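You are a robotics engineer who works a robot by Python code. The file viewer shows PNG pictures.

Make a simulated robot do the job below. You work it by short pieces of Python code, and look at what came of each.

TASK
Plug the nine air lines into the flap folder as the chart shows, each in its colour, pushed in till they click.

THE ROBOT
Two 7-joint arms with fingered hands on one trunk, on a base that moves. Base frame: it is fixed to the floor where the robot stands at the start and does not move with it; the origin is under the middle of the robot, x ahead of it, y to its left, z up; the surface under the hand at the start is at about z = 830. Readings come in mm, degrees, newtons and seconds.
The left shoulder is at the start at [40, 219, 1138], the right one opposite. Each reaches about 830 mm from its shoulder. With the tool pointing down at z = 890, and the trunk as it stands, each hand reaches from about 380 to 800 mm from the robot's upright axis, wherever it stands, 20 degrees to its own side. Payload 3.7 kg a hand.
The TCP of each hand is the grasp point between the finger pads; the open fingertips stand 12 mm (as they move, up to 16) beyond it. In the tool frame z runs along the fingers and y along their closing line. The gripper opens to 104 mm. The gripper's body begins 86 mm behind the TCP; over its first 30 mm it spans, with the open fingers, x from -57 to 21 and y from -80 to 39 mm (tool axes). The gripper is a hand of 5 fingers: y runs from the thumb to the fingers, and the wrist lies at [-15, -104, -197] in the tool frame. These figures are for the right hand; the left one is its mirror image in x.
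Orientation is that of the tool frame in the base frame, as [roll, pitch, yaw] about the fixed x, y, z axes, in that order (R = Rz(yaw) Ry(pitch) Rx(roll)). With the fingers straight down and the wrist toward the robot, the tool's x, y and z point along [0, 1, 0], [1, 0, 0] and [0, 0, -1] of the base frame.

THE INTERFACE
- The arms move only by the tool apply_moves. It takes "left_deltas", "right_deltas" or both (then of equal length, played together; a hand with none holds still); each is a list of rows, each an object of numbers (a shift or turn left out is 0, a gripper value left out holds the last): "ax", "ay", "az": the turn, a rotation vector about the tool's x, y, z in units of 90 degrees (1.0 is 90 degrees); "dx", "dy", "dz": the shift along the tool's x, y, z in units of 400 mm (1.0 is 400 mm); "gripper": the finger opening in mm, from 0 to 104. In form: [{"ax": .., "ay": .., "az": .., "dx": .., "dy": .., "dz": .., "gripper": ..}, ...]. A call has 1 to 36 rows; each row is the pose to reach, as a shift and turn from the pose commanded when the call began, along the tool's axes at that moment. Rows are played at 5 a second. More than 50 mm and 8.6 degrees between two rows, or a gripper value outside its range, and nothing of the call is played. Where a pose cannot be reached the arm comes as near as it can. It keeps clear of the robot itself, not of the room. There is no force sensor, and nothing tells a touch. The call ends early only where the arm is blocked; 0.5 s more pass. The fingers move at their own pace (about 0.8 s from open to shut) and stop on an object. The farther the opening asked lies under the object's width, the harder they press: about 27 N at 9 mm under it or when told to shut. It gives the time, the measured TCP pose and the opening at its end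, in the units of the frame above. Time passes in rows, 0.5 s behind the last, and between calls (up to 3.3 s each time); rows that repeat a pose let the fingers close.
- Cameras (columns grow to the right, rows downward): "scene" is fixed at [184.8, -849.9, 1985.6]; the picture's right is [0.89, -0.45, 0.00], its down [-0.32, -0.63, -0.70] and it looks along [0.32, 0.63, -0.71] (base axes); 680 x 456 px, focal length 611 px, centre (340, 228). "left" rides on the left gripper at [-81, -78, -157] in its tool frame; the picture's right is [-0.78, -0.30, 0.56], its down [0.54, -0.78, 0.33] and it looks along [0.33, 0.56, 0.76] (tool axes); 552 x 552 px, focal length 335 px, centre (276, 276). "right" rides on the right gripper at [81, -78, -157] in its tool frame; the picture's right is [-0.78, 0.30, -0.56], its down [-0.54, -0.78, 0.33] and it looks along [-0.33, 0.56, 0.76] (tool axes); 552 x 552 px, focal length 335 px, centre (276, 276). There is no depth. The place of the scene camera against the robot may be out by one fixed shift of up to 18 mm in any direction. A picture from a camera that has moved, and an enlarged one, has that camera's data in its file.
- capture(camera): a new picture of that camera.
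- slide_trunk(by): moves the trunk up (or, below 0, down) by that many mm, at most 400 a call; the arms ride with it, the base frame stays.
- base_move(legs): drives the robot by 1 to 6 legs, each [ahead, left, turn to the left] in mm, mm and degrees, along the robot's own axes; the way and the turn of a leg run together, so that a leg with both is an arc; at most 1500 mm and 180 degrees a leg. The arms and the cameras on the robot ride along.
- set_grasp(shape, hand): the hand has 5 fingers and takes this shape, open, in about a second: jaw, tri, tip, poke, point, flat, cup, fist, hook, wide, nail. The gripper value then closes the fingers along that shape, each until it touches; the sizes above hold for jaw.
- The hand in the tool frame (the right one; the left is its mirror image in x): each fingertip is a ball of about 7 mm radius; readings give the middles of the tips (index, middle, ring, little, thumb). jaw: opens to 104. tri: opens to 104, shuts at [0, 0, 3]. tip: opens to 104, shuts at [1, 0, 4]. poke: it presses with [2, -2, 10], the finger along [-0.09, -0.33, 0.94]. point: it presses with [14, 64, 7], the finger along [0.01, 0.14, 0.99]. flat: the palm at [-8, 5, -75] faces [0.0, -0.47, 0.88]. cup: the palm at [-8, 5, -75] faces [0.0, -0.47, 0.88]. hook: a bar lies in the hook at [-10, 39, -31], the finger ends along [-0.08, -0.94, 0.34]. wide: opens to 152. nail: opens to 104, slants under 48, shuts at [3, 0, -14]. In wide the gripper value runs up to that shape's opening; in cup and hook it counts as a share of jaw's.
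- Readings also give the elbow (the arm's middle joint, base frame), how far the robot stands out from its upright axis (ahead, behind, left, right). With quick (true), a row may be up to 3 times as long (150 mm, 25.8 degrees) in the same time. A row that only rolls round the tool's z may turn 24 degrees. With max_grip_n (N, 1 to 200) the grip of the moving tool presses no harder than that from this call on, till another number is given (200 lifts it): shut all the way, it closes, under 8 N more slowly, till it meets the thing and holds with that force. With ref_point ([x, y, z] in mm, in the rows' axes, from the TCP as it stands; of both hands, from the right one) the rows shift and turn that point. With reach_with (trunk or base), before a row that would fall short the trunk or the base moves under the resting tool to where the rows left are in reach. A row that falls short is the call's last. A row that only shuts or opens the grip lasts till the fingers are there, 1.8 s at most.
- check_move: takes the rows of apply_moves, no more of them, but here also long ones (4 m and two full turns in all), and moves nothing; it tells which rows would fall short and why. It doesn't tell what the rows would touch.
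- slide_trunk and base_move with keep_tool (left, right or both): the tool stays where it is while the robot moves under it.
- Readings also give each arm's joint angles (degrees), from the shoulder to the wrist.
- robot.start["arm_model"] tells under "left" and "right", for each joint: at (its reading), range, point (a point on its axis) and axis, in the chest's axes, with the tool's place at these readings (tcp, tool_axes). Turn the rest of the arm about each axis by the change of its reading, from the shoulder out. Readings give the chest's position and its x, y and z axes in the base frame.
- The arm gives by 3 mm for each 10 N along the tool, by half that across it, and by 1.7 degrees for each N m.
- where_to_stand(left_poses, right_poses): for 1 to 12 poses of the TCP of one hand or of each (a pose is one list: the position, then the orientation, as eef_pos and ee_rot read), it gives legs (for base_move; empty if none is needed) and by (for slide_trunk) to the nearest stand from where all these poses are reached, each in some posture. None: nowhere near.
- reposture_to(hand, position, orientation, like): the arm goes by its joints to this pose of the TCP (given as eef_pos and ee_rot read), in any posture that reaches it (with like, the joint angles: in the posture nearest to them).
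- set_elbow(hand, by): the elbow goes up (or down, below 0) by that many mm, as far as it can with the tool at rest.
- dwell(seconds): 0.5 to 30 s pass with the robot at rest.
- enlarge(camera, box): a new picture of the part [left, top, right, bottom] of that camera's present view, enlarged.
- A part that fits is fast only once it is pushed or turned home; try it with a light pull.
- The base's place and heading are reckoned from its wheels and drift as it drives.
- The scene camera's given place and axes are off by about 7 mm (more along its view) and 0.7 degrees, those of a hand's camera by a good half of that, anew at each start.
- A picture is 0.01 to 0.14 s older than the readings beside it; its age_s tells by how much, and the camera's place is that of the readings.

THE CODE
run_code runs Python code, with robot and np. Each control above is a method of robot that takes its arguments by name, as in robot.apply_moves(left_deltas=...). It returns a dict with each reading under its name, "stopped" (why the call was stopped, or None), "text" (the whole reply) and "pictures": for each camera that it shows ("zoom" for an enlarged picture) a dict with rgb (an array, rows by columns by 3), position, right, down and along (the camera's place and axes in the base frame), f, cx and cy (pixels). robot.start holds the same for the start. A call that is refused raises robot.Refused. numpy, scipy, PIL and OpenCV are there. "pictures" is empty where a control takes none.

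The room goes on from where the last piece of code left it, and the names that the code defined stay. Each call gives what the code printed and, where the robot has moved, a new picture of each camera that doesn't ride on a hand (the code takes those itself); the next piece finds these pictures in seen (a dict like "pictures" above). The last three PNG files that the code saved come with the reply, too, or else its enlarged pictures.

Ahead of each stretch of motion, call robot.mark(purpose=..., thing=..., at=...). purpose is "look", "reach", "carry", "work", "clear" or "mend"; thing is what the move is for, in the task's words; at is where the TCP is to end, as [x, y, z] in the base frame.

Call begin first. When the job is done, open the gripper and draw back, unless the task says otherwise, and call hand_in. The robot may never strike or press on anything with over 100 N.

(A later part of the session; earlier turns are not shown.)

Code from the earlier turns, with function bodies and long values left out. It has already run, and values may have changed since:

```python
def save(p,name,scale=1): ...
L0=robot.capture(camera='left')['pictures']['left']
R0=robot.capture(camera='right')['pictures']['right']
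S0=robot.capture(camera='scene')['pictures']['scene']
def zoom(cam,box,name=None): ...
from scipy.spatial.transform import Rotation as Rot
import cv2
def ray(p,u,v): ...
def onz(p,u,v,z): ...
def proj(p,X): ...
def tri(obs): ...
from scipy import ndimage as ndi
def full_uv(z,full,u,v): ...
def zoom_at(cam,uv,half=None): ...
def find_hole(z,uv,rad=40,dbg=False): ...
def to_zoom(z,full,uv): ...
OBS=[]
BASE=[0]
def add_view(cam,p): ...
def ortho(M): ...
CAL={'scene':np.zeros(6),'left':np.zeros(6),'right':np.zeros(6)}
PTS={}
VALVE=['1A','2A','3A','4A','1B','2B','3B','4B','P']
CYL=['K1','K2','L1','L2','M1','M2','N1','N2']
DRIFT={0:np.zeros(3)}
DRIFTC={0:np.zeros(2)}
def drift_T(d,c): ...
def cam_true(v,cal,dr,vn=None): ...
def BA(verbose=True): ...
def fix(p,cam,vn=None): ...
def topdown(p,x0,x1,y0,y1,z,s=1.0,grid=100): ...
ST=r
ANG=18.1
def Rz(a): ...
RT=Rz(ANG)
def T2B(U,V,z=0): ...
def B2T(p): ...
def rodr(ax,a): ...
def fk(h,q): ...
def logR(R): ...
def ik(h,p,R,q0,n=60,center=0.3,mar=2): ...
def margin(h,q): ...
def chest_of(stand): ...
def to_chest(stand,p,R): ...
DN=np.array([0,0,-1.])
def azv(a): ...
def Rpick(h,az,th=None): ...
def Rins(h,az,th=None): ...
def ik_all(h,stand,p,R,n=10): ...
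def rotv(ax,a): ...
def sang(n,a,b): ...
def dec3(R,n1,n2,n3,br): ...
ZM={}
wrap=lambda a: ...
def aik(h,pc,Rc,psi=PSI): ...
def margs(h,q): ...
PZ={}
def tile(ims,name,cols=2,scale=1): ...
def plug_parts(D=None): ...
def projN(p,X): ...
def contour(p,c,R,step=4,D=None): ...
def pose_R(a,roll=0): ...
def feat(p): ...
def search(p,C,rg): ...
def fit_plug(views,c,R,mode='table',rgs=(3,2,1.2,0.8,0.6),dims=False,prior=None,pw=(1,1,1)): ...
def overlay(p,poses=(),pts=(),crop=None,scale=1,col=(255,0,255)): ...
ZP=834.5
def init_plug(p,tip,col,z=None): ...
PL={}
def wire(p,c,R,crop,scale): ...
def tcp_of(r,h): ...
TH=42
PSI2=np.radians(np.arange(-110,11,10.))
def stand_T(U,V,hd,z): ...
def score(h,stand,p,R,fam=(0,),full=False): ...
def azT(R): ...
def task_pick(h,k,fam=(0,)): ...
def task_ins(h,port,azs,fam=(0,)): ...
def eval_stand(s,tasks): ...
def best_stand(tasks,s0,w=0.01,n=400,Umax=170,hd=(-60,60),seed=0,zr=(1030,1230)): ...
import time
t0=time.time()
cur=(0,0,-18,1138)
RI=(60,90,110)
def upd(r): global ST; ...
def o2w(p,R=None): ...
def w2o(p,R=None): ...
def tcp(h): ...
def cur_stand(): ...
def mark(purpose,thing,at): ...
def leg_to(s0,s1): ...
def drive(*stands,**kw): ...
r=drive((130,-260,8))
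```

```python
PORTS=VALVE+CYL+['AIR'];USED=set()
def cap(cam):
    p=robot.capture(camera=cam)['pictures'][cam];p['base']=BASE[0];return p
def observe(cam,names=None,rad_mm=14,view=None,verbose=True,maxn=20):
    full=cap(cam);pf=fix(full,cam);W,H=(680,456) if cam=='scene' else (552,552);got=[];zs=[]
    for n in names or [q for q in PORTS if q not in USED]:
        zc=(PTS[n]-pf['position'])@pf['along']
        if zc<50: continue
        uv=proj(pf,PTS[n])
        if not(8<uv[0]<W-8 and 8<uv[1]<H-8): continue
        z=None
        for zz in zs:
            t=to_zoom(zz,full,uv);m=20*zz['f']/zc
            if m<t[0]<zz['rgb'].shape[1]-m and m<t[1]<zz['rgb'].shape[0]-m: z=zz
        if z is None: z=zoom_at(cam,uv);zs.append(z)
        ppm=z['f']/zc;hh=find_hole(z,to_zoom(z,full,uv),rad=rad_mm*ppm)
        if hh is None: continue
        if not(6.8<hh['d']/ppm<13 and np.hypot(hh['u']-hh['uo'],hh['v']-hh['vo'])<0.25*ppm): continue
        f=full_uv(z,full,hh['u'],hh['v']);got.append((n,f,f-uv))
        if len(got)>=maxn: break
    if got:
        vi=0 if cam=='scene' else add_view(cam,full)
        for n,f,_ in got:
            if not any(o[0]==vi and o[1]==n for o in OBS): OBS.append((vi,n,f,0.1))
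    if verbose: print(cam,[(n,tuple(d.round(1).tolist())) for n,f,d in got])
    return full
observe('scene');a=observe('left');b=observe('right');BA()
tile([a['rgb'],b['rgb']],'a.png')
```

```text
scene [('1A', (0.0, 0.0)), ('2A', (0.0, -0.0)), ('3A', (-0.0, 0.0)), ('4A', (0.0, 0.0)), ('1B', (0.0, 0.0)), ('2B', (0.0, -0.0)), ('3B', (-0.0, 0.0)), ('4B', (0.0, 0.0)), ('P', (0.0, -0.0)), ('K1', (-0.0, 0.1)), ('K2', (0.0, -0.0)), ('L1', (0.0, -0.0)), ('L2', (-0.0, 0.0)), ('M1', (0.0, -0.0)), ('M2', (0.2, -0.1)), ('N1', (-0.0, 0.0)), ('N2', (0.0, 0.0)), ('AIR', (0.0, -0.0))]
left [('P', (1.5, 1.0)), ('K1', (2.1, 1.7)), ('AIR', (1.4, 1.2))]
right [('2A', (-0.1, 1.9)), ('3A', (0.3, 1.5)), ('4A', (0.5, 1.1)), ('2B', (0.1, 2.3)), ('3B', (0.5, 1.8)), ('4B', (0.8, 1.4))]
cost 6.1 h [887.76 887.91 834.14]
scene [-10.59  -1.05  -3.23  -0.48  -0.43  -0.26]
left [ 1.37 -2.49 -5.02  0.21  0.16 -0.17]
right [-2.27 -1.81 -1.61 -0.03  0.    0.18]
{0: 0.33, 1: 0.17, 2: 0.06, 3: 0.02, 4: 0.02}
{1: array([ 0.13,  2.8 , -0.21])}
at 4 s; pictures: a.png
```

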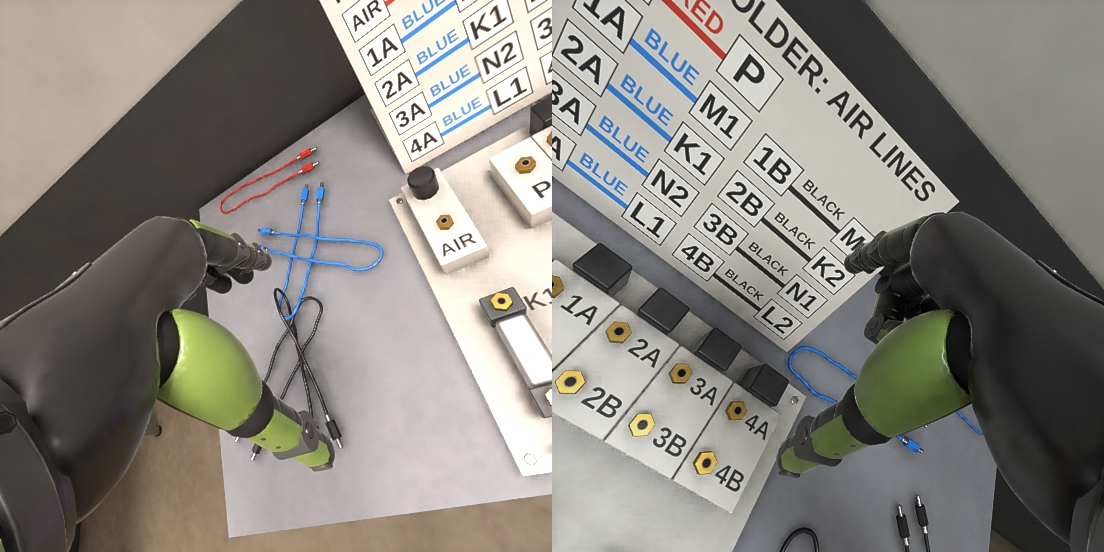

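```python
def chest_w():
    return o2w(np.array(ST['chest position'],float),ortho(np.array(ST['chest axes'],float).T))
def sol(h,p,R,fam=(0,),psis=PSI2):
    c,Rc=chest_w();s=aik(h,Rc.T@(p-c),Rc.T@R,psis)
    if s is None: return None
    Q,E=s;return Q[list(fam)],E@Rc.T+c
def hand_spheres(h):
    S=[(0,12,4,8),(0,-14,3,8),(5,32,-15,9),(12,45,-35,10),(12,30,-70,14),(0,-32,-18,9),(0,-45,-50,13),(0,-45,-85,20),(-11,5,-26,9),(-12,30,-30,10),(-28,3,-34,9),(-29,28,-38,10),(-49,3,-42,8),(-49,24,-48,8),(-45,18,-80,14),(-15,0,-90,25),(-15,-35,-110,32),(-15,-62,-140,42),(-15,-104,-197,62),(86,-85,-168,26)]
    S=np.array(S,float)
    if h=='left': S[:,0]*=-1
    return S
def clear_pts(X,r):
    T=X@RT;U,V,z=T.T;out={}
    def box(u0,u1,v0,v1,z1): return np.sqrt(np.maximum(np.maximum(u0-U,U-u1),0)**2+np.maximum(np.maximum(v0-V,V-v1),0)**2+np.maximum(z-z1,0)**2)-r
    out['table']=box(341,1052,-785,600,828).min()
    out['board']=min(box(364,782,-347,170,838).min(),box(622,768,-305,32,881).min(),box(735,768,-295,-35,889).min(),box(620,770,85,140,882).min(),box(725,765,93,133,915).min(),*[box(372,552,v-22,v+22,882).min() for v in (103,-16.5,-136,-255)])
    a=np.array([814,828.]);b=np.array([962,1089.]);q=np.c_[U,z];s=np.clip((q-a)@(b-a)/((b-a)@(b-a)),0,1);d=np.linalg.norm(q-a-s[:,None]*(b-a),axis=1)
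    out['chart']=(np.hypot(d,np.maximum(np.maximum(-294-V,V-125),0))-r).min()
    out['wall']=(1075-U-r).min()
    if USED:
        out['plugs']=min((np.sqrt(np.sum((X[:,:2]-PTS[n][:2])**2,1)+np.maximum(z-930,0)**2)-r-7).min() for n in USED)
    return out
def clear_pose(h,p,R,E=None,skip=0):
    S=hand_spheres(h)[skip:];X=S[:,:3]@R.T+p;r=S[:,3]
    if E is not None:
        w=p+R@ZM[h]['wt'];X=np.vstack([X]+[E+(w-E)*s for s in (0,.25,.5,.75)]);r=np.r_[r,70,55,50,50]
    return {k:int(v) for k,v in clear_pts(X,r).items()}
def sim_joint(h,q0,q1,n=11):
    c,Rc=chest_w()
    for s in np.linspace(0,1,n):
        p,R,P,A=fk(h,np.array(q0)*(1-s)+np.array(q1)*s);p=Rc@p+c;R=Rc@R;print(round(s,2),B2T(p),clear_pose(h,p,R,Rc@P[3]+c))
PV={k:[(PZ[k[:2]],'scene')] for k in PL}
def refit(k,**kw):
    c,R=PL[k];c=c.copy();c[2]=ZP;PL[k]=fit_plug([fix(p,cam) for p,cam in PV[k]],c,R,pw=(1,.4,.4),**kw);return PL[k]
ZP=834.2
for k in PL: refit(k,rgs=(1.5,1,.7));print(k,B2T(PL[k][0]),round(azT(PL[k][1]),1))
c,Rp=PL['BA2'];Rg=Rpick('right',azT(Rp)+ANG);pre=c+[0,0,70]-Rp[:,0]*10
Q,E=sol('right',pre,Rg)
for q,e in zip(Q[0],E): print(q,margs('right',q).round(),B2T(e))
sim_joint('right',ST['right_joint angles'],Q[0,4])
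```

```text
KA1 [ 397.3 -394.9  834.2] 174.2
KA2 [ 393.3 -436.3  834.2] 174.5
KB1 [ 707.8 -577.6  834.2] 39.7
KB2 [ 734.7 -609.3  834.2] 39.7
BA1 [ 856.3 -551.4  834.2] -85.5
BA2 [ 814.7 -554.7  834.2] -85.7
BB1 [ 988.7 -496.6  834.2] 84.2
BB2 [ 947.2 -492.4  834.2] 84.0
[  93.7   35.2 -114.4   74.5   38.8  -75.3   43.7] 33.0 [ 490.6 -596.9 1147. ]
[  86.9   37.  -102.2   74.5   32.1  -79.    38.5] 36.0 [ 486.4 -605.  1119.1]
[ 79.6  37.6 -89.7  74.5  25.3 -82.   32.9] 33.0 [ 481.5 -608.1 1090.3]
[ 72.3  37.  -77.1  74.5  18.2 -84.3  27. ] 31.0 [ 476.1 -606.1 1061.5]
[ 65.5  35.1 -65.   74.5  10.9 -85.9  20.9] 29.0 [ 470.3 -599.1 1033.6]
[ 59.5  32.1 -53.5  74.5   3.5 -86.7  14.7] 28.0 [ 464.3 -587.3 1007.4]
[ 54.5  28.2 -42.9  74.5  -3.9 -86.7   8.4] 28.0 [ 458.4 -571.   983.7]
[ 50.5  23.6 -33.   74.5 -11.3 -85.8   2.1] 29.0 [ 452.6 -550.8  963.2]
[ 47.6  18.5 -23.8  74.5 -18.5 -84.2  -3.9] 31.0 [ 447.1 -527.2  946.6]
[ 45.6  13.  -15.1  74.5 -25.6 -81.9  -9.8] 33.0 [ 442.2 -501.   934.3]
[ 44.4   7.3  -6.8  74.5 -32.4 -78.8 -15.4] 30.0 [ 438.  -472.9  926.8]
[ 44.2   1.5   1.4  74.5 -39.  -75.1 -20.6] 25.0 [ 434.5 -443.8  924.2]
[ 44.7  -4.3   9.5  74.5 -45.4 -70.9 -25.5] 19.0 [ 432.  -414.7  926.7]
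0.0 [ 716.9 -219.7 1107.3] {'table': 267, 'board': 206, 'chart': 192, 'wall': 305}
0.1 [ 701.2 -147.5 1104.4] {'table': 263, 'board': 203, 'chart': 196, 'wall': 314}
0.2 [ 691.7  -96.1 1137.9] {'table': 276, 'board': 218, 'chart': 207, 'wall': 318}
0.3 [ 704.6  -78.7 1192.6] {'table': 256, 'board': 242, 'chart': 212, 'wall': 308}
0.4 [ 745.3 -101.1 1244.3] {'table': 237, 'board': 265, 'chart': 201, 'wall': 281}
0.5 [ 805.6 -160.2 1268.5] {'table': 218, 'board': 239, 'chart': 175, 'wall': 240}
0.6 [ 867.5 -244.7 1250.3] {'table': 200, 'board': 213, 'chart': 133, 'wall': 192}
0.7 [ 910.  -339.  1188.8] {'table': 182, 'board': 161, 'chart': 76, 'wall': 148}
0.8 [ 917.3 -427.2 1096.6] {'table': 148, 'board': 116, 'chart': 73, 'wall': 138}
0.9 [ 883.5 -497.6  994.4] {'table': 119, 'board': 87, 'chart': 121, 'wall': 159}
1.0 [ 814.  -544.6  904.2] {'table': 65, 'board': 70, 'chart': 139, 'wall': 208}
at 4 s; pictures: none, as the robot has not moved
```

```python
def eul(R): return Rot.from_matrix(R).as_euler('xyz',degrees=True)
def repost(h,p,R,like=None):
    po,Ro=w2o(np.array(p,float),R);kw=dict(hand=h,position=[float(a) for a in po],orientation=[float(a) for a in eul(Ro)])
    if like is not None: kw['like']=[float(a) for a in like]
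    r=upd(robot.reposture_to(**kw));show(h);return r
def show(h):
    p,R=tcp(h);print(h,'t',ST['time'],'tcp',B2T(p),'gap',ST[h+'_finger_gap'],'q',np.array(ST[h+'_joint angles']).round(),'elbow',B2T(o2w(np.array(ST[h+'_elbow']))),'chest z',ST['chest position'][2])
pre=c+[0,0,130]-Rp[:,0]*15
Q,E=sol('right',pre,Rg)
mark('reach','blue air line',c)
try: r=repost('right',pre,Rg,Q[0,5]);print(r['text'])
except robot.Refused as e: print('refused',e)
```

```text
right t 8.6 tcp [ 814.2 -539.1  964.1] gap 98.3 q [ 64.  32. -51.  77.   5. -92.   9.] elbow [ 475.3 -587.9 1030.7] chest z 1138.8
time: 8.6
left_eef_pos: [378.9, 376.1, 1175.8]
left_ee_rot: [-180.0, 0.1, 116.3]
left_finger_gap: 103.7
left_shape: jaw
left_fingertips: [[-5.6, 58.4, 2.3], [11.0, 58.6, 3.5], [27.8, 60.3, 0.3], [43.3, 57.6, -19.1], [0.0, -58.6, 2.1]]
left_joint angles: [3.2, 107.5, 26.0, 98.4, 103.3, -79.2, 16.1]
left_elbow: [20.4, 281.9, 1243.1]
right_eef_pos: [941.5, -259.6, 964.1]
right_ee_rot: [-179.7, 48.2, 113.0]
right_finger_gap: 98.3
right_shape: tip
right_fingertips: [[0.4, 58.0, 1.9], [-8.5, -2.8, -46.3], [-24.6, -7.2, -56.2], [-37.0, -8.5, -61.4], [-0.4, -59.5, 1.8]]
right_joint angles: [64.3, 32.0, -50.8, 77.2, 5.4, -92.3, 9.2]
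right_elbow: [635.0, -412.4, 1030.7]
trunk travel left (down, up): [-375.0, 96.0]
robot x, y, heading: [206.4, -208.8, 26.1]
stands out: [705.0, 359.0, 588.0, 452.0]
chest position: [203.0, -202.6, 1138.8]
chest axes: [[0.897, 0.442, -0.0017], [-0.442, 0.897, -0.001], [0.0011, 0.0016, 1.0]]
at 9 s; pictures: scene
```

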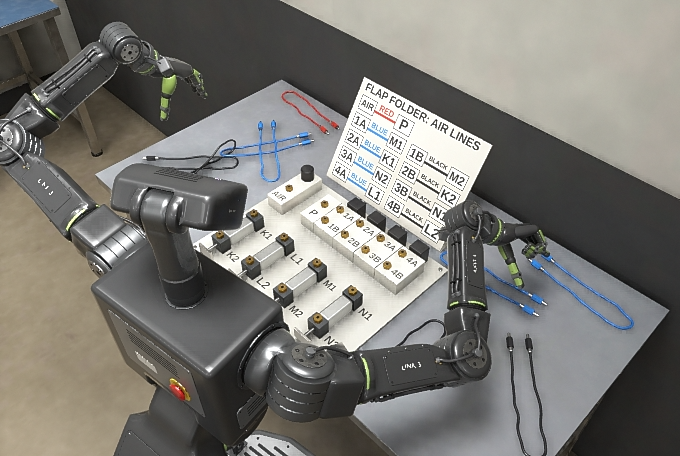

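```python
def zoom_on(cam,X,half=None):
    full=cap(cam);z=zoom_at(cam,proj(fix(full,cam),X),half);z['base']=BASE[0];return z,full
def tie(cam,keys,rgs=(4,2.5,1.5,1,.7)):
    full=cap(cam);vi=0 if cam=='scene' else add_view(cam,full);ims=[]
    for k in keys:
        c,R=PL[k];uv=proj(fix(full,cam),c)
        z=zoom_at(cam,uv);z['base']=BASE[0];p=fix(z,cam);c2,R2=fit_plug([p],c,R,rgs=rgs,pw=(1,.4,.4))
        print(k,'shift',B2T(c2-c),'az',round(azT(R2),1));ims.append(overlay(p,[(c2,R2)],crop=(c2,170)))
        OBS.append((vi,'t'+k,full_uv(z,full,*proj(p,c2)),0.3))
        if not any(o[0]==0 and o[1]=='t'+k for o in OBS):
            zs=PV[k][0][0];OBS.append((0,'t'+k,full_uv(zs,S0,*proj(fix(zs,'scene'),c)),0.15))
    return full,ims
full,ims=tie('right',['BA1','BA2','KB1','KB2'])
tile(ims,'a.png',4);save(full,'b.png')
h=BA();ZP=h[2]
```

```text
BA1 shift [-3.1  3.8  0. ] az -86.0
BA2 shift [-2.5  4.   0. ] az -85.8
KB1 shift [-0.2  4.8  0. ] az 40.4
KB2 shift [-0.8  5.5  0. ] az 40.3
cost 7.8 h [884.97 885.14 831.  ]
scene [-10.04   2.34  -4.58  -0.46  -0.4   -0.19]
left [ 2.5  -2.95 -3.48  0.23  0.23 -0.09]
right [-1.67 -0.46  0.93 -0.09 -0.01  0.25]
{0: 0.32, 1: 0.22, 2: 0.07, 3: 0.02, 4: 0.02, 5: 0.03}
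{1: array([-0.11,  2.16, -0.2 ])}
at 9 s; pictures: a.png, b.png
```

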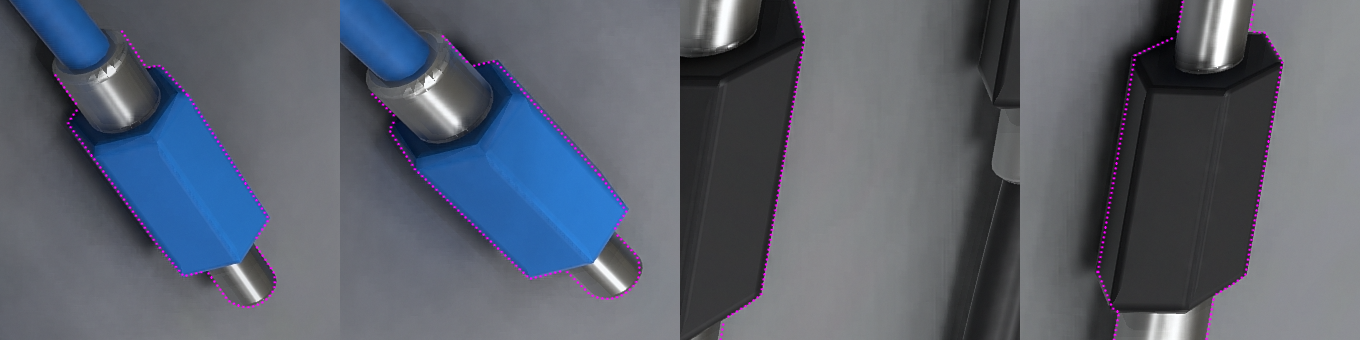

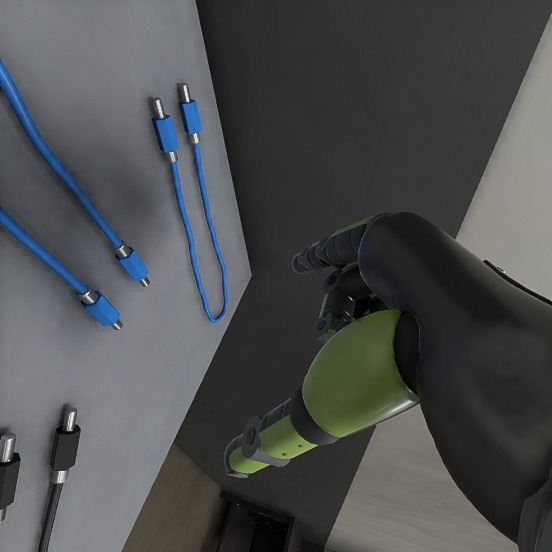

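```python
from scipy.interpolate import PchipInterpolator
from scipy.spatial.transform import Slerp
def path(p0,R0,g0,wps,v=38,w=7.0,n=None,ramp=2.5,slow_end=None):
    P=[np.array(p0,float)];Rs=[R0];G=[g0];cost=[]
    for wp in wps:
        p=np.array(wp[0],float);R=wp[1] if len(wp)>1 and wp[1] is not None else Rs[-1];g=wp[2] if len(wp)>2 and wp[2] is not None else G[-1];vv=wp[3] if len(wp)>3 else v
        cost.append(max(np.linalg.norm(p-P[-1])/vv,np.degrees(np.linalg.norm(logR(R@Rs[-1].T)))/w,0.3));P.append(p);Rs.append(R);G.append(g)
    s=np.r_[0,np.cumsum(cost)];L=s[-1]
    fp=PchipInterpolator(s,np.array(P)) if len(P)>2 else (lambda x:np.array(P[0])+np.outer(x/L,P[1]-P[0]))
    sl=Slerp(s,Rot.from_matrix(np.array(Rs)))
    N=n or max(2,int(np.ceil(L+min(ramp,L*0.6))))
    while True:
        t=(np.arange(N)+0.5);rp=min(ramp,N/2);vel=np.minimum(1,np.minimum(t,N-t)/rp);x=np.clip(np.cumsum(vel)/vel.sum()*L,0,L)
        PP=fp(x);RR=sl(x).as_matrix();GG=np.interp(x,s,G) if G[0] is not None else [None]*N
        dp=np.linalg.norm(np.diff(np.vstack([P[0],PP]),axis=0),axis=1).max();al=[Rs[0]]+list(RR);da=max(np.degrees(np.linalg.norm(logR(b@a.T))) for a,b in zip(al,al[1:]))
        if (dp<48 and da<8.3) or n: break
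        N+=1
    return [(PP[i],RR[i],GG[i]) for i in range(N)]
def rows_of(p0,R0,poses):
    out=[]
    for p,R,g in poses:
        d=R0.T@(p-p0)/400;a=Rot.from_matrix(R0.T@R).as_rotvec()/(np.pi/2)
        row=dict(dx=float(d[0]),dy=float(d[1]),dz=float(d[2]),ax=float(a[0]),ay=float(a[1]),az=float(a[2]))
        if g is not None: row['gripper']=float(np.clip(g,0,104))
        out.append(row)
    return out
GRIP={'left':104,'right':104};CMD={}
def start_of(h): return CMD[h] if h in CMD else tcp(h)
def plan(**wp):
    kw={k:wp.pop(k) for k in list(wp) if k not in('left','right')}
    ps={h:path(*start_of(h),GRIP[h],w,**kw) for h,w in wp.items()};N=max(len(p) for p in ps.values())
    return {h:(p if len(p)==N else path(*start_of(h),GRIP[h],wp[h],**{**kw,'n':N})) for h,p in ps.items()}
def check(ps,skip=0):
    for h,p in ps.items():
        cl=[clear_pose(h,a,b,skip=skip) for a,b,_ in p];print(h,len(p),'rows; min clearance',{k:min(c[k] for c in cl) for k in cl[0]})
    if max(len(p) for p in ps.values())>36: ps={h:p[::-1][::2][::-1] for h,p in ps.items()}
    r=robot.check_move(**{h+'_deltas':rows_of(*start_of(h),p) for h,p in ps.items()});print(r['text'][:700]);return r
def play(ps,hold=False,**kw):
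    """hold=True keeps the commanded pose as the next start (contact); else the measured pose is used"""
    N=len(next(iter(ps.values())));st={h:start_of(h) for h in ps};k=0
    while k<N:
        m=N-k if N-k<=36 else (N-k+1)//2
        r=upd(robot.apply_moves(**{h+'_deltas':rows_of(*st[h],p[k:k+m]) for h,p in ps.items()},**kw));k+=m
        st={h:p[k-1][:2] for h,p in ps.items()}
        if r.get('stopped'): break
    for h,p in ps.items():
        if p[-1][2] is not None: GRIP[h]=p[-1][2]
        if hold and not r.get('stopped'): CMD[h]=p[-1][:2]
        else: CMD.pop(h,None)
        a,b=tcp(h);show(h);print('   err',B2T(a-p[-1][0]),np.degrees(logR(b@p[-1][1].T)))
    return r
def Rdown(az): y=azv(az+ANG);return np.c_[np.cross(y,DN),y,DN]
for k in PL: refit(k,rgs=(3,2,1,.7))
c,Rp=PL['BA2'];Rg=Rpick('right',azT(Rp)+ANG)
print(B2T(c),B2T(tcp('left')[0]))
ps=plan(right=[(c+[0,0,35]-Rp[:,0]*5,Rg,27)],left=[(T2B(560,90,1090),Rdown(-85),60)])
check(ps)
```

```text
[ 814.6 -557.6  831. ] [ 479.3  240.7 1175.8]
right 16 rows; min clearance {'table': 27, 'board': 53, 'chart': 126, 'wall': 208}
left 16 rows; min clearance {'table': 250, 'board': 196, 'chart': 320, 'wall': 447}
every row is in reach
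left fingertips at the last pose, as now bent (base frame): [[519.0, 202.0, 1087.0], [535.0, 208.0, 1086.0], [551.0, 214.0, 1090.0], [564.0, 222.0, 1109.0], [478.0, 312.0, 1088.0]]
right fingertips at the last pose, as now bent (base frame): [[1000.0, -252.0, 865.0], [932.0, -247.0, 904.0], [930.0, -252.0, 922.0], [930.0, -257.0, 934.0], [891.0, -296.0, 865.0]]
at 9 s; pictures: scene
```

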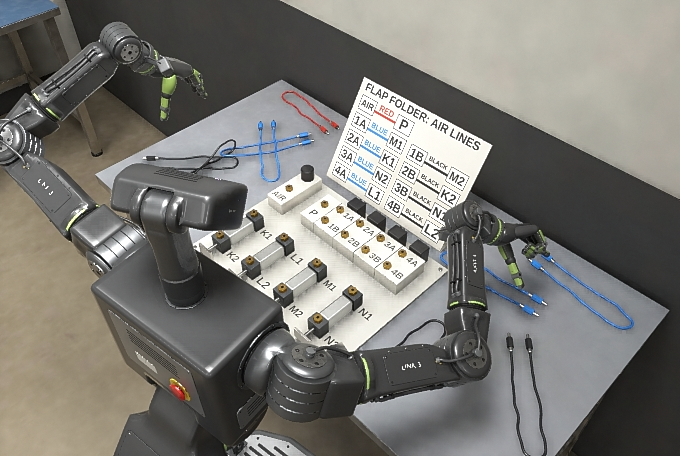

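```python
mark('reach','blue air line',c)
r=play(ps);print(ST['right_fingertips'])
a=observe('left')
full,ims=tie('right',['BA1','BA2'])
h=BA();ZP=h[2]
def tips_w(h): p,R=tcp(h);T=np.array(ST[h+'_fingertips']);return T[[0,4]]@R.T+p
def balls(im,p,h):
    for X in tips_w(h):
        u=proj(p,X);rr=7*p['f']/((X-p['position'])@p['along']);cv2.circle(im,(int(u[0]),int(u[1])),int(rr),(255,255,0),1,cv2.LINE_AA)
    return im
z,_=zoom_on('right',tips_w('right').mean(0),60);z=fix(z,'right');zs,_=zoom_on('scene',tips_w('right').mean(0));zs=fix(zs,'scene')
tile([a['rgb'],full['rgb']],'a.png');tile([balls(overlay(z),z,'right'),balls(overlay(zs),zs,'right')],'b.png')
```

```text
right t 13.0 tcp [ 814.  -553.3  865.2] gap 26.6 q [ 56.  32. -54.  72.   2. -83.  18.] elbow [ 457.4 -589.7  991.3] chest z 1136.3
   err [-0.2 -0.8 -0.8] [ 0.2 -0.1 -0.2]
left t 13.0 tcp [ 557.9   90.6 1089.4] gap 60.1 q [-48. 129.  51.  76. 151. -83. -77.] elbow [ 270.5  224.1 1268.1] chest z 1136.3
   err [-2.1  0.6 -0.6] [-0.2  0.   0.1]
[[0.2, 20.8, 3.8], [-9.2, -3.7, -46.6], [-25.7, -6.7, -55.0], [-35.7, -7.7, -62.7], [-0.1, -21.7, 2.6]]
left [('1A', (2.1, 1.6)), ('4A', (1.7, 0.8)), ('1B', (2.5, 1.5)), ('3B', (2.0, 0.9)), ('4B', (1.9, 0.7)), ('P', (2.4, 1.9)), ('K1', (4.9, 2.5)), ('L1', (3.7, 1.5)), ('M1', (2.9, 1.0)), ('M2', (3.7, 0.5)), ('N1', (2.4, 0.5)), ('N2', (3.1, 0.2))]
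BA1 shift [-2.1  3.3  0. ] az -85.6
BA2 shift [-1.1  3.3  0. ] az -86.1
cost 12.7 h [882.32 882.31 827.75]
scene [-12.59   3.19 -10.3   -0.43  -0.27  -0.17]
left [ 0.21 -0.45 -1.72  0.35  0.21 -0.08]
right [-2.76 -1.91  1.21 -0.12  0.02  0.34]
{0: 0.35, 1: 0.21, 2: 0.08, 3: 0.03, 4: 0.02, 5: 0.15, 6: 0.05, 7: 0.12}
{1: array([ 1.31,  1.86, -0.22])}
at 13 s; pictures: scene, a.png, b.png
```

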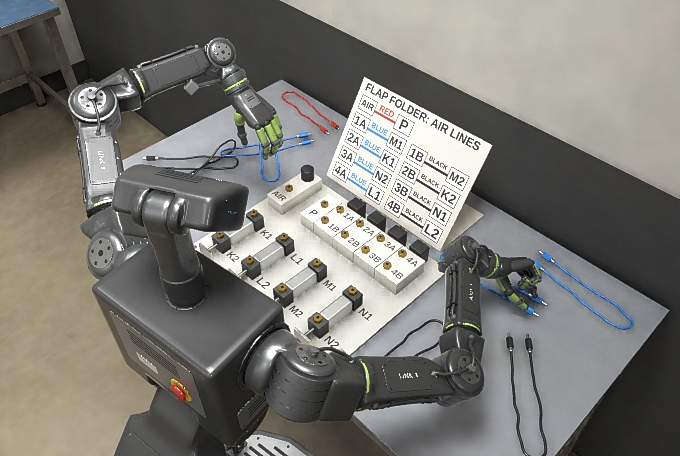

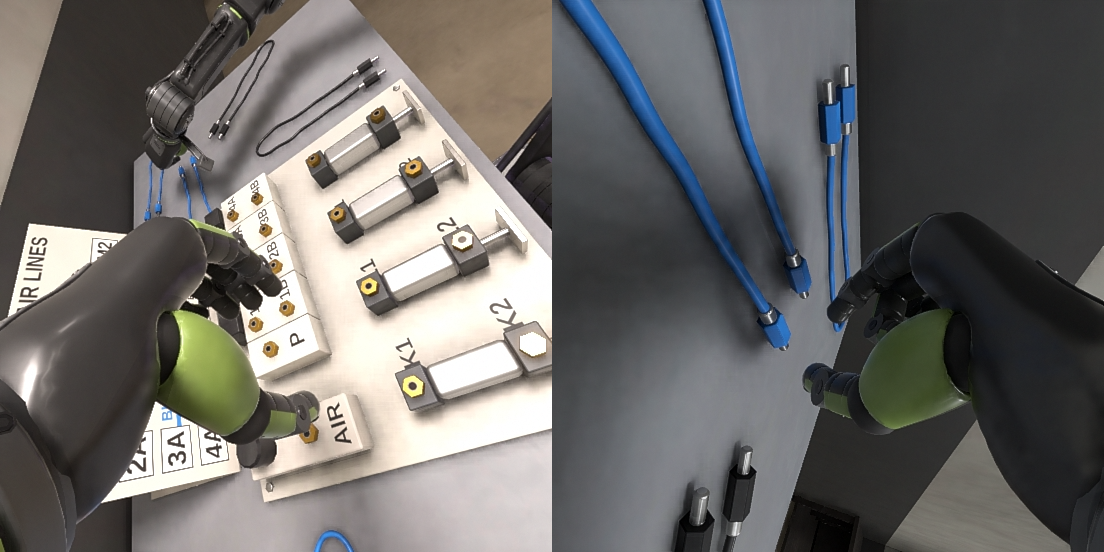

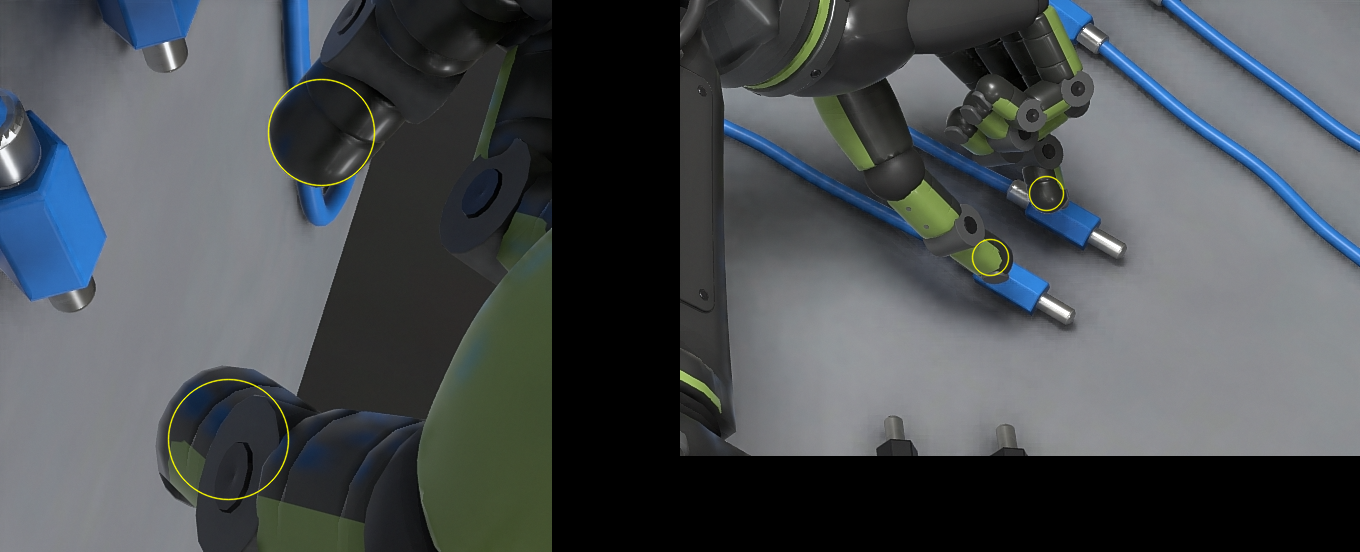

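```python
def clear_pts(X,r):
    T=X@RT;U,V,z=T.T;z=z+(834.4-ZP);out={}
    def box(u0,u1,v0,v1,z1): return np.sqrt(np.maximum(np.maximum(u0-U,U-u1),0)**2+np.maximum(np.maximum(v0-V,V-v1),0)**2+np.maximum(z-z1,0)**2)-r
    out['table']=box(341,1052,-788,600,828).min()
    out['board']=min(box(364,782,-349,170,838).min(),box(622,768,-307,32,881).min(),box(735,768,-297,-35,889).min(),box(620,770,85,140,882).min(),box(725,765,93,133,915).min(),*[box(372,552,v-22,v+22,882).min() for v in (103,-16.5,-136,-255)])
    a=np.array([814,828.]);b=np.array([962,1089.]);q=np.c_[U,z];s=np.clip((q-a)@(b-a)/((b-a)@(b-a)),0,1);d=np.linalg.norm(q-a-s[:,None]*(b-a),axis=1)
    out['chart']=(np.hypot(d,np.maximum(np.maximum(-296-V,V-125),0))-r).min()
    out['wall']=(1075-U-r).min()
    if USED:
        out['plugs']=min((np.sqrt(np.sum((X[:,:2]-PTS[n][:2])**2,1)+np.maximum(z-924,0)**2)-r-7).min() for n in USED)
    return out
for k in PL: refit(k,rgs=(4,3,2,1,.7))
c,Rp=PL['BA2'];print(B2T(c),B2T(PTS['tBA2']),azT(Rp));c=PTS['tBA2'].copy()
PINCH=np.array([0,-0.3,3.6])
def grasp_pose(h,c,Rp,back=2,up=0.7):
    Rg=Rpick(h,azT(Rp)+ANG);return c+[0,0,up]-Rp[:,0]*back-Rg@PINCH,Rg
pg,Rg=grasp_pose('right',c,Rp)
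ps=plan(right=[(pg,Rg,27)],v=10)
r=play(ps,hold=True)
def look(h,X=None,half=60,cams=None,poses=(),name='a.png',pts=()):
    X=tips_w(h).mean(0) if X is None else X;ims=[];Z={}
    for cam in cams or [h,'scene']:
        z,_=zoom_on(cam,X,half if cam==h else None);Z[cam]=z=fix(z,cam);ims.append(overlay(z,poses,pts))
    tile(ims,name,len(ims));return Z
Z=look('right');print(ST['right_fingertips'])
```

```text
[ 817.7 -559.5  827.8] [ 817.7 -559.4  827.8] -85.86575000971192
right t 14.6 tcp [ 817.3 -555.1  833. ] gap 26.6 q [ 54.  31. -55.  68.   0. -79.  20.] elbow [ 453.9 -582.2  980.1] chest z 1136.2
   err [-0.3 -0.5  2.1] [-0.   0.   0.1]
[[0.2, 20.8, 3.8], [-9.2, -3.7, -46.6], [-25.7, -6.7, -55.0], [-35.7, -7.7, -62.7], [-0.1, -21.7, 2.6]]
at 15 s; pictures: scene, a.png
```

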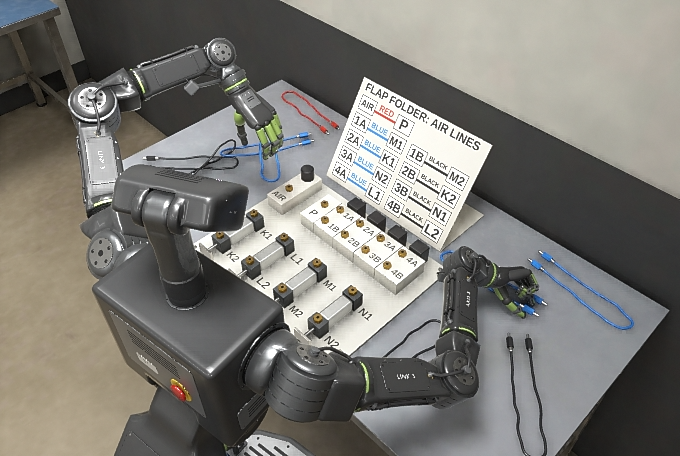

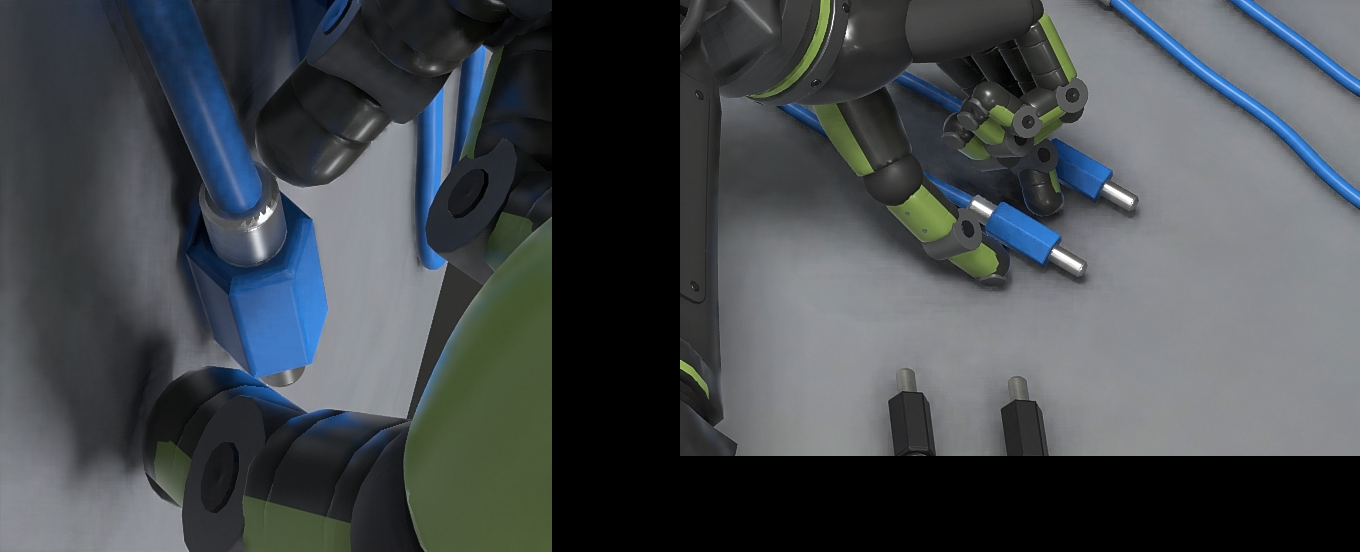

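```python
def grip(h,g,**kw):
    r=upd(robot.apply_moves(**{h+'_deltas':[dict(gripper=g)]},**kw));GRIP[h]=g;show(h);T=ST[h+'_fingertips'];print('   tips',T[0],T[4]);return r
r=grip('right',0)
Z=look('right')
```

```text
right t 16.1 tcp [ 817.7 -554.5  831.8] gap 9.1 q [ 54.  31. -55.  68.   0. -79.  20.] elbow [ 453.9 -582.2  980.1] chest z 1136.3
   tips [2.1, 9.9, 4.4] [0.4, -13.5, 1.8]
at 16 s; pictures: scene, a.png
```

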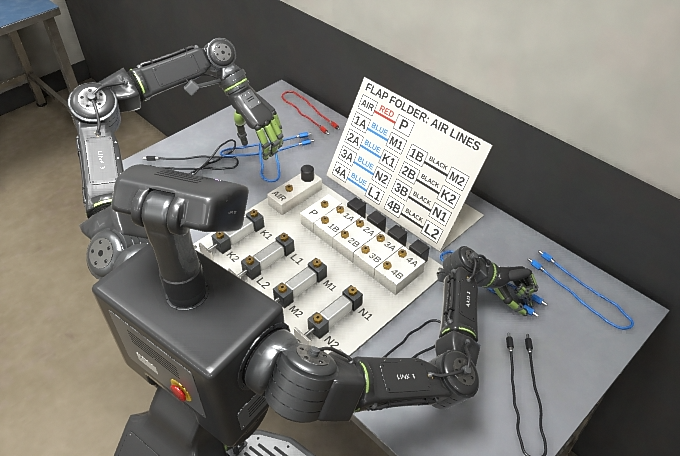

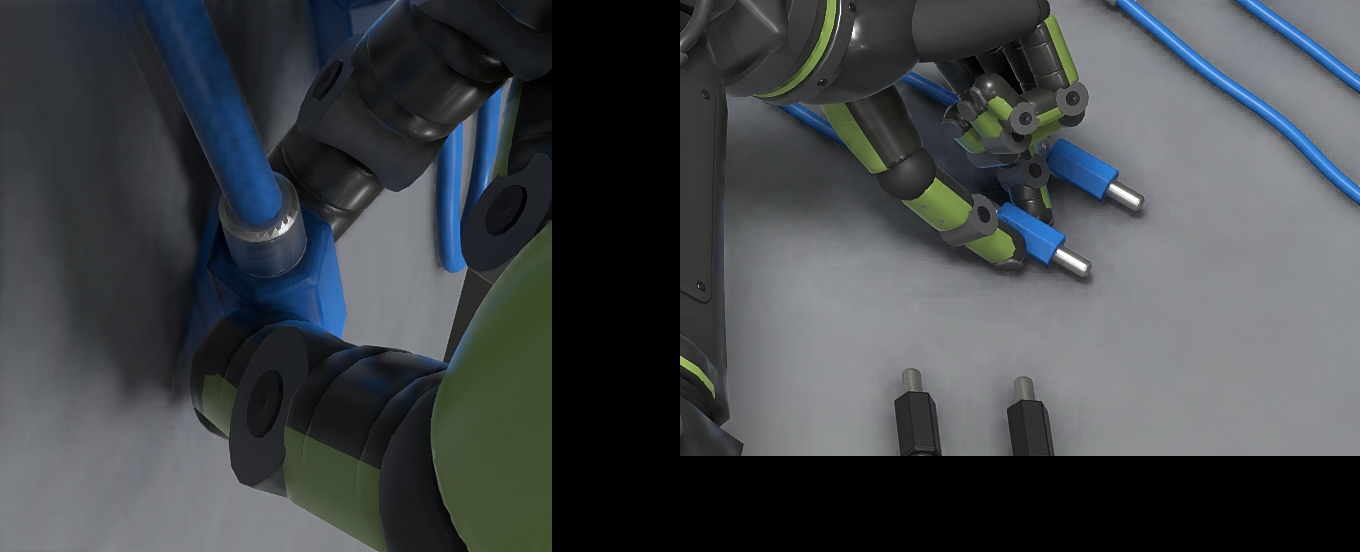

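```python
CAMP={'left':np.array([-81,-78,-157.]),'right':np.array([81,-78,-157.])}
CAMR={}
for h,p in (('left',L0),('right',R0)):
    pp,RR=tcp_of(robot.start,h);CAMR[h]=RR.T@ortho(np.array([p['right'],p['down'],p['along']]).T);print(RR.T@(p['position']-pp))
def aim_cam(h,X,uv,cam_pos=None,R=None):
    p0,R0_=tcp(h);R=R0_ if R is None else R;o=p0+R0_@CAMP[h] if cam_pos is None else np.array(cam_pos,float)
    d0=R@CAMR[h]@np.array([(uv[0]-276)/335,(uv[1]-276)/335,1]);d0/=np.linalg.norm(d0);d1=(X-o)/np.linalg.norm(X-o);ax=np.cross(d0,d1)
    Rn=rodr(ax/np.linalg.norm(ax),np.arccos(d0@d1))@R;return o-Rn@CAMP[h],Rn
def slerp(Ra,Rb,s): return Rot.from_rotvec(logR(Rb@Ra.T)*s).as_matrix()@Ra
p0,R0_=start_of('right');Ri=Rins('right',85+ANG)
lp,lR=aim_cam('left',PTS['3A'],(300,195));print(B2T(lp))
ps=plan(right=[(p0+[0,0,35],R0_,0,15),(T2B(775,-420,965),slerp(R0_,Ri,0.6),0)],left=[(lp,lR,60)])
r=check(ps)
if 'every row' in r['text']:
    mark('carry','blue air line to 3A',PTS['3A']+[0,0,20]);r=play(ps);Z=look('right',cams=['right','left','scene']);save(cap('left'),'b.png')
```

```text
[ -79.4  -80.1 -159.2]
[  79.6  -77.6 -156.7]
[ 593.7  108.3 1106.7]
right 13 rows; min clearance {'table': 1, 'board': 33, 'chart': 113, 'wall': 204}
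left 13 rows; min clearance {'table': 257, 'board': 203, 'chart': 312, 'wall': 428}
every row is in reach
left fingertips at the last pose, as now bent (base frame): [[544.0, 253.0, 1102.0], [558.0, 262.0, 1105.0], [571.0, 269.0, 1111.0], [584.0, 275.0, 1126.0], [508.0, 319.0, 1103.0]]
right fingertips at the last pose, as now bent (base frame): [[874.0, -152.0, 963.0], [864.0, -173.0, 1017.0], [866.0, -190.0, 1023.0], [868.0, -201.0, 1028.0], [853.0, -161.0, 964.0]]
right t 19.2 tcp [ 774.3 -421.   966.3] gap 8.7 q [ 55.  30. -27.  90.  33. -92.  34.] elbow [ 456.8 -586.8  992.5] chest z 1136.5
   err [-0.7 -1.   1.3] [ 0.4  0.1 -0.1]
left t 19.2 tcp [ 594.3  108.5 1106.1] gap 60.1 q [-45. 127.  51.  77. 147. -74. -75.] elbow [ 256.2  229.6 1269.8] chest z 1136.5
   err [ 0.6  0.2 -0.6] [ 0.2 -0.1 -0.4]
at 20 s; pictures: scene, b.png
```

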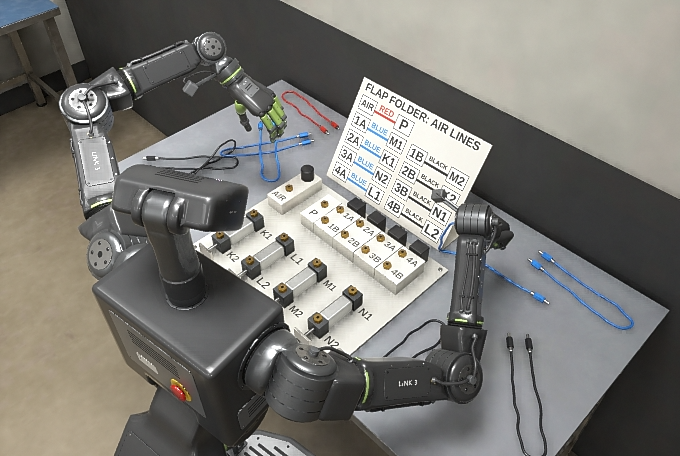

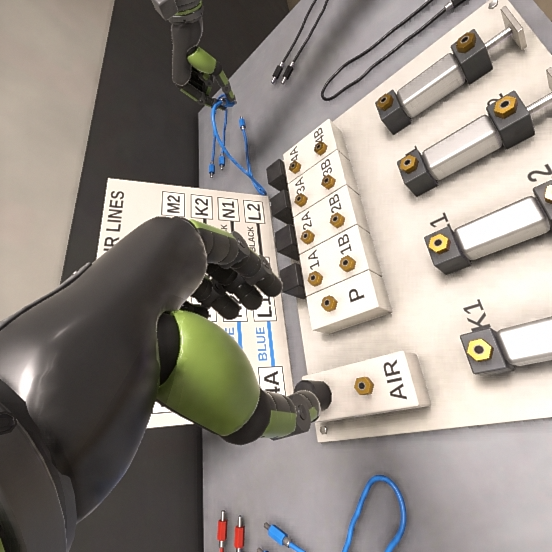

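```python
for h in ('left','right'):
    for k in range(2):
        rr=robot.capture(camera=h);p=rr['pictures'][h];pp,RR=tcp_of(ST,h);print(h,RR.T@(p['position']-pp),np.degrees(logR((RR.T@ortho(np.array([p['right'],p['down'],p['along']]).T))@CAMR[h].T)).round(2).tolist(),[k for k in rr])
tile([Z['right']['rgb'],Z['left']['rgb']],'a.png');save(cap('right'),'b.png');zoom('scene',[410,190,580,320],'c.png')
```

```text
left [ -82.5  -78.  -160.3] [-0.08, 0.15, -0.04] ['stopped', 'text', 'taken', 'pictures']
left [ -82.5  -78.  -160.3] [-0.08, 0.15, -0.04] ['stopped', 'text', 'taken', 'pictures']
right [  81.3  -76.5 -156.6] [0.14, -0.23, -0.09] ['stopped', 'text', 'taken', 'pictures']
right [  81.3  -76.5 -156.6] [0.14, -0.23, -0.09] ['stopped', 'text', 'taken', 'pictures']
at 20 s; pictures: a.png, b.png, c.png
```

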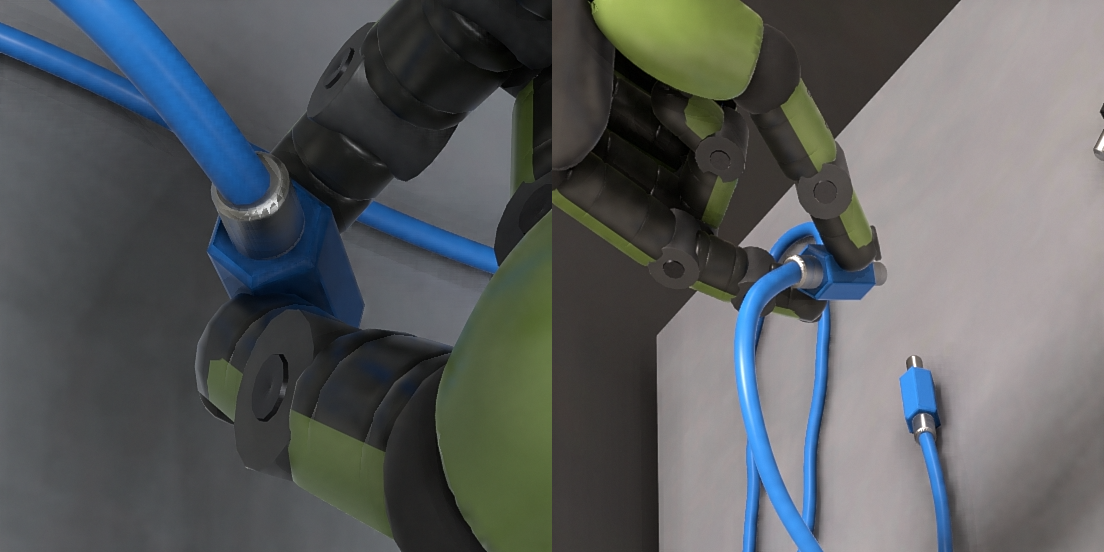

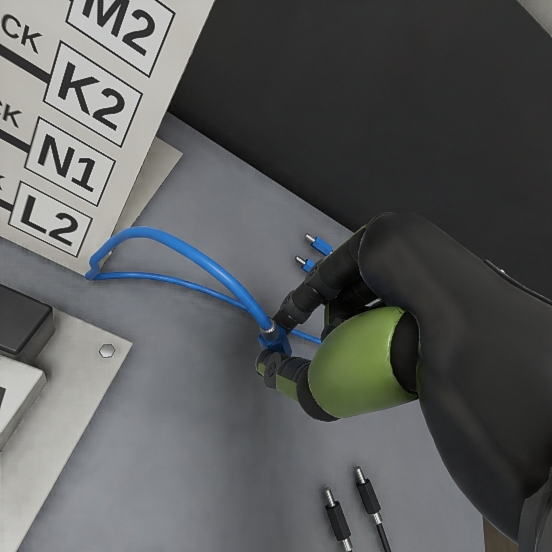

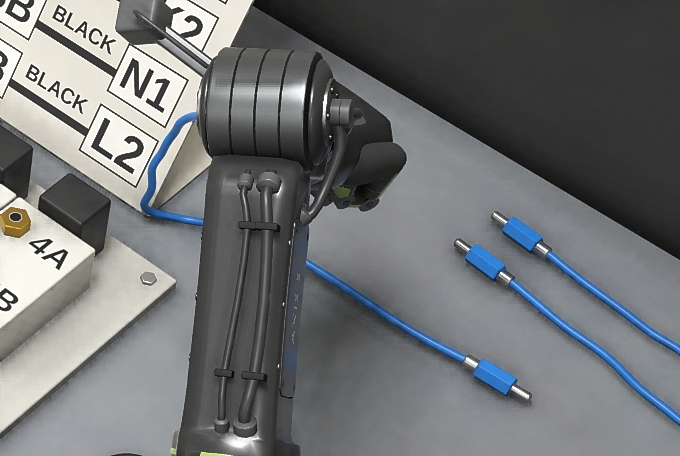

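```python
def own_view(h,z):
    """zoom picture with the camera pose expressed in the tool frame"""
    cal=CAL[h];R=CAMN[h]@Rot.from_rotvec(np.radians(cal[3:])).as_matrix();o=CAMP[h]+CAMN[h]@cal[:3];q=dict(z);q.update(position=o,right=R[:,0],down=R[:,1],along=R[:,2]);return q
CAMN={'right':ortho(np.array([[-0.78,0.30,-0.56],[-0.54,-0.78,0.33],[-0.33,0.56,0.76]]).T)}
Mx=np.diag([-1.,1,1]);Rr=ortho(CAMR['right']+Mx@CAMR['left']@Mx+CAMN['right']);CAMN['right']=Rr;CAMN['left']=Mx@Rr@Mx
def capsule_mask(p,segs,behind=None):
    H,W=p['rgb'].shape[:2];m=np.zeros((H,W),np.uint8)
    for a,b,r in segs:
        for s in np.linspace(0,1,8):
            X=np.array(a)*(1-s)+np.array(b)*s;zc=(X-p['position'])@p['along']
            if zc<20 or (behind is not None and np.linalg.norm(X-p['position'])>np.linalg.norm(behind-p['position'])+1): continue
            u=proj(p,X);cv2.circle(m,(int(u[0]),int(u[1])),int(r*p['f']/zc),1,-1)
    return m>0
def finger_segs(h,world=True):
    T=np.array(ST[h+'_fingertips']);s=1 if h=='right' else -1
    segs=[(T[4],T[4]+[0,-12,-16],9),(T[4]+[0,-12,-16],T[4]+[0,-22,-45],10),(T[0],T[0]+[s*2,15,-12],7.6),(T[0]+[s*2,15,-12],T[0]+[s*6,28,-32],9)]
    if world: p,R=tcp(h);segs=[(p+R@a,p+R@b,r) for a,b,r in segs]
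    return segs
def ov2(p,poses,pts=(),crop=None,scale=1):
    q=dict(p);im=np.asarray(p['rgb']).astype(np.uint8).copy()
    if p.get('mask') is not None:
        e=p['mask']^ndi.binary_erosion(p['mask']);im[e]=(255,255,0)
    q['rgb']=im;return overlay(q,poses,pts,crop,scale)
def a_nom(h): th=np.radians(TH);return np.array([-np.sin(th)*(1 if h=='right' else -1),0,np.cos(th)])
h='right';p,R=tcp(h);T=np.array(ST[h+'_fingertips']);print(T[[0,4]])
ct=(T[0]+T[4])/2+a_nom(h)*2;y=np.array([0,1.,0]);Rt=np.c_[a_nom(h),y,np.cross(a_nom(h),y)]
zo=own_view(h,Z['right']);zo['mask']=capsule_mask(zo,finger_segs(h,False),ct);ims=[]
for roll in (15,30,45):
    c1,R1_=fit_plug([zo],ct,Rt@rodr(np.array([1.,0,0]),np.radians(roll)),mode='free',rgs=(2,1.2,.8,.5),prior=(4,25),pw=(1,.6,.6));print(roll,c1,np.degrees(logR(R1_@Rt.T)),np.degrees(logR(Rt.T@R1_)));ims.append(ov2(zo,[(c1,R1_)],crop=(c1,200)))
tile(ims,'a.png',3)
```

```text
[[  1.2  10.5   4.4]
 [ -0.2 -12.3   3.5]]
15 [ 2.6 -4.8 -3.1] [ 2.8 -5.3 -2.4] [-3.7 -5.3 -0.5]
30 [0.8 0.  4.8] [-38.9   5.8  38.8] [54.9  5.8  3. ]
45 [ 2.7 -0.   0.8] [-44.8  12.7  29.7] [52.1 12.7 13.5]
at 20 s; pictures: a.png
```

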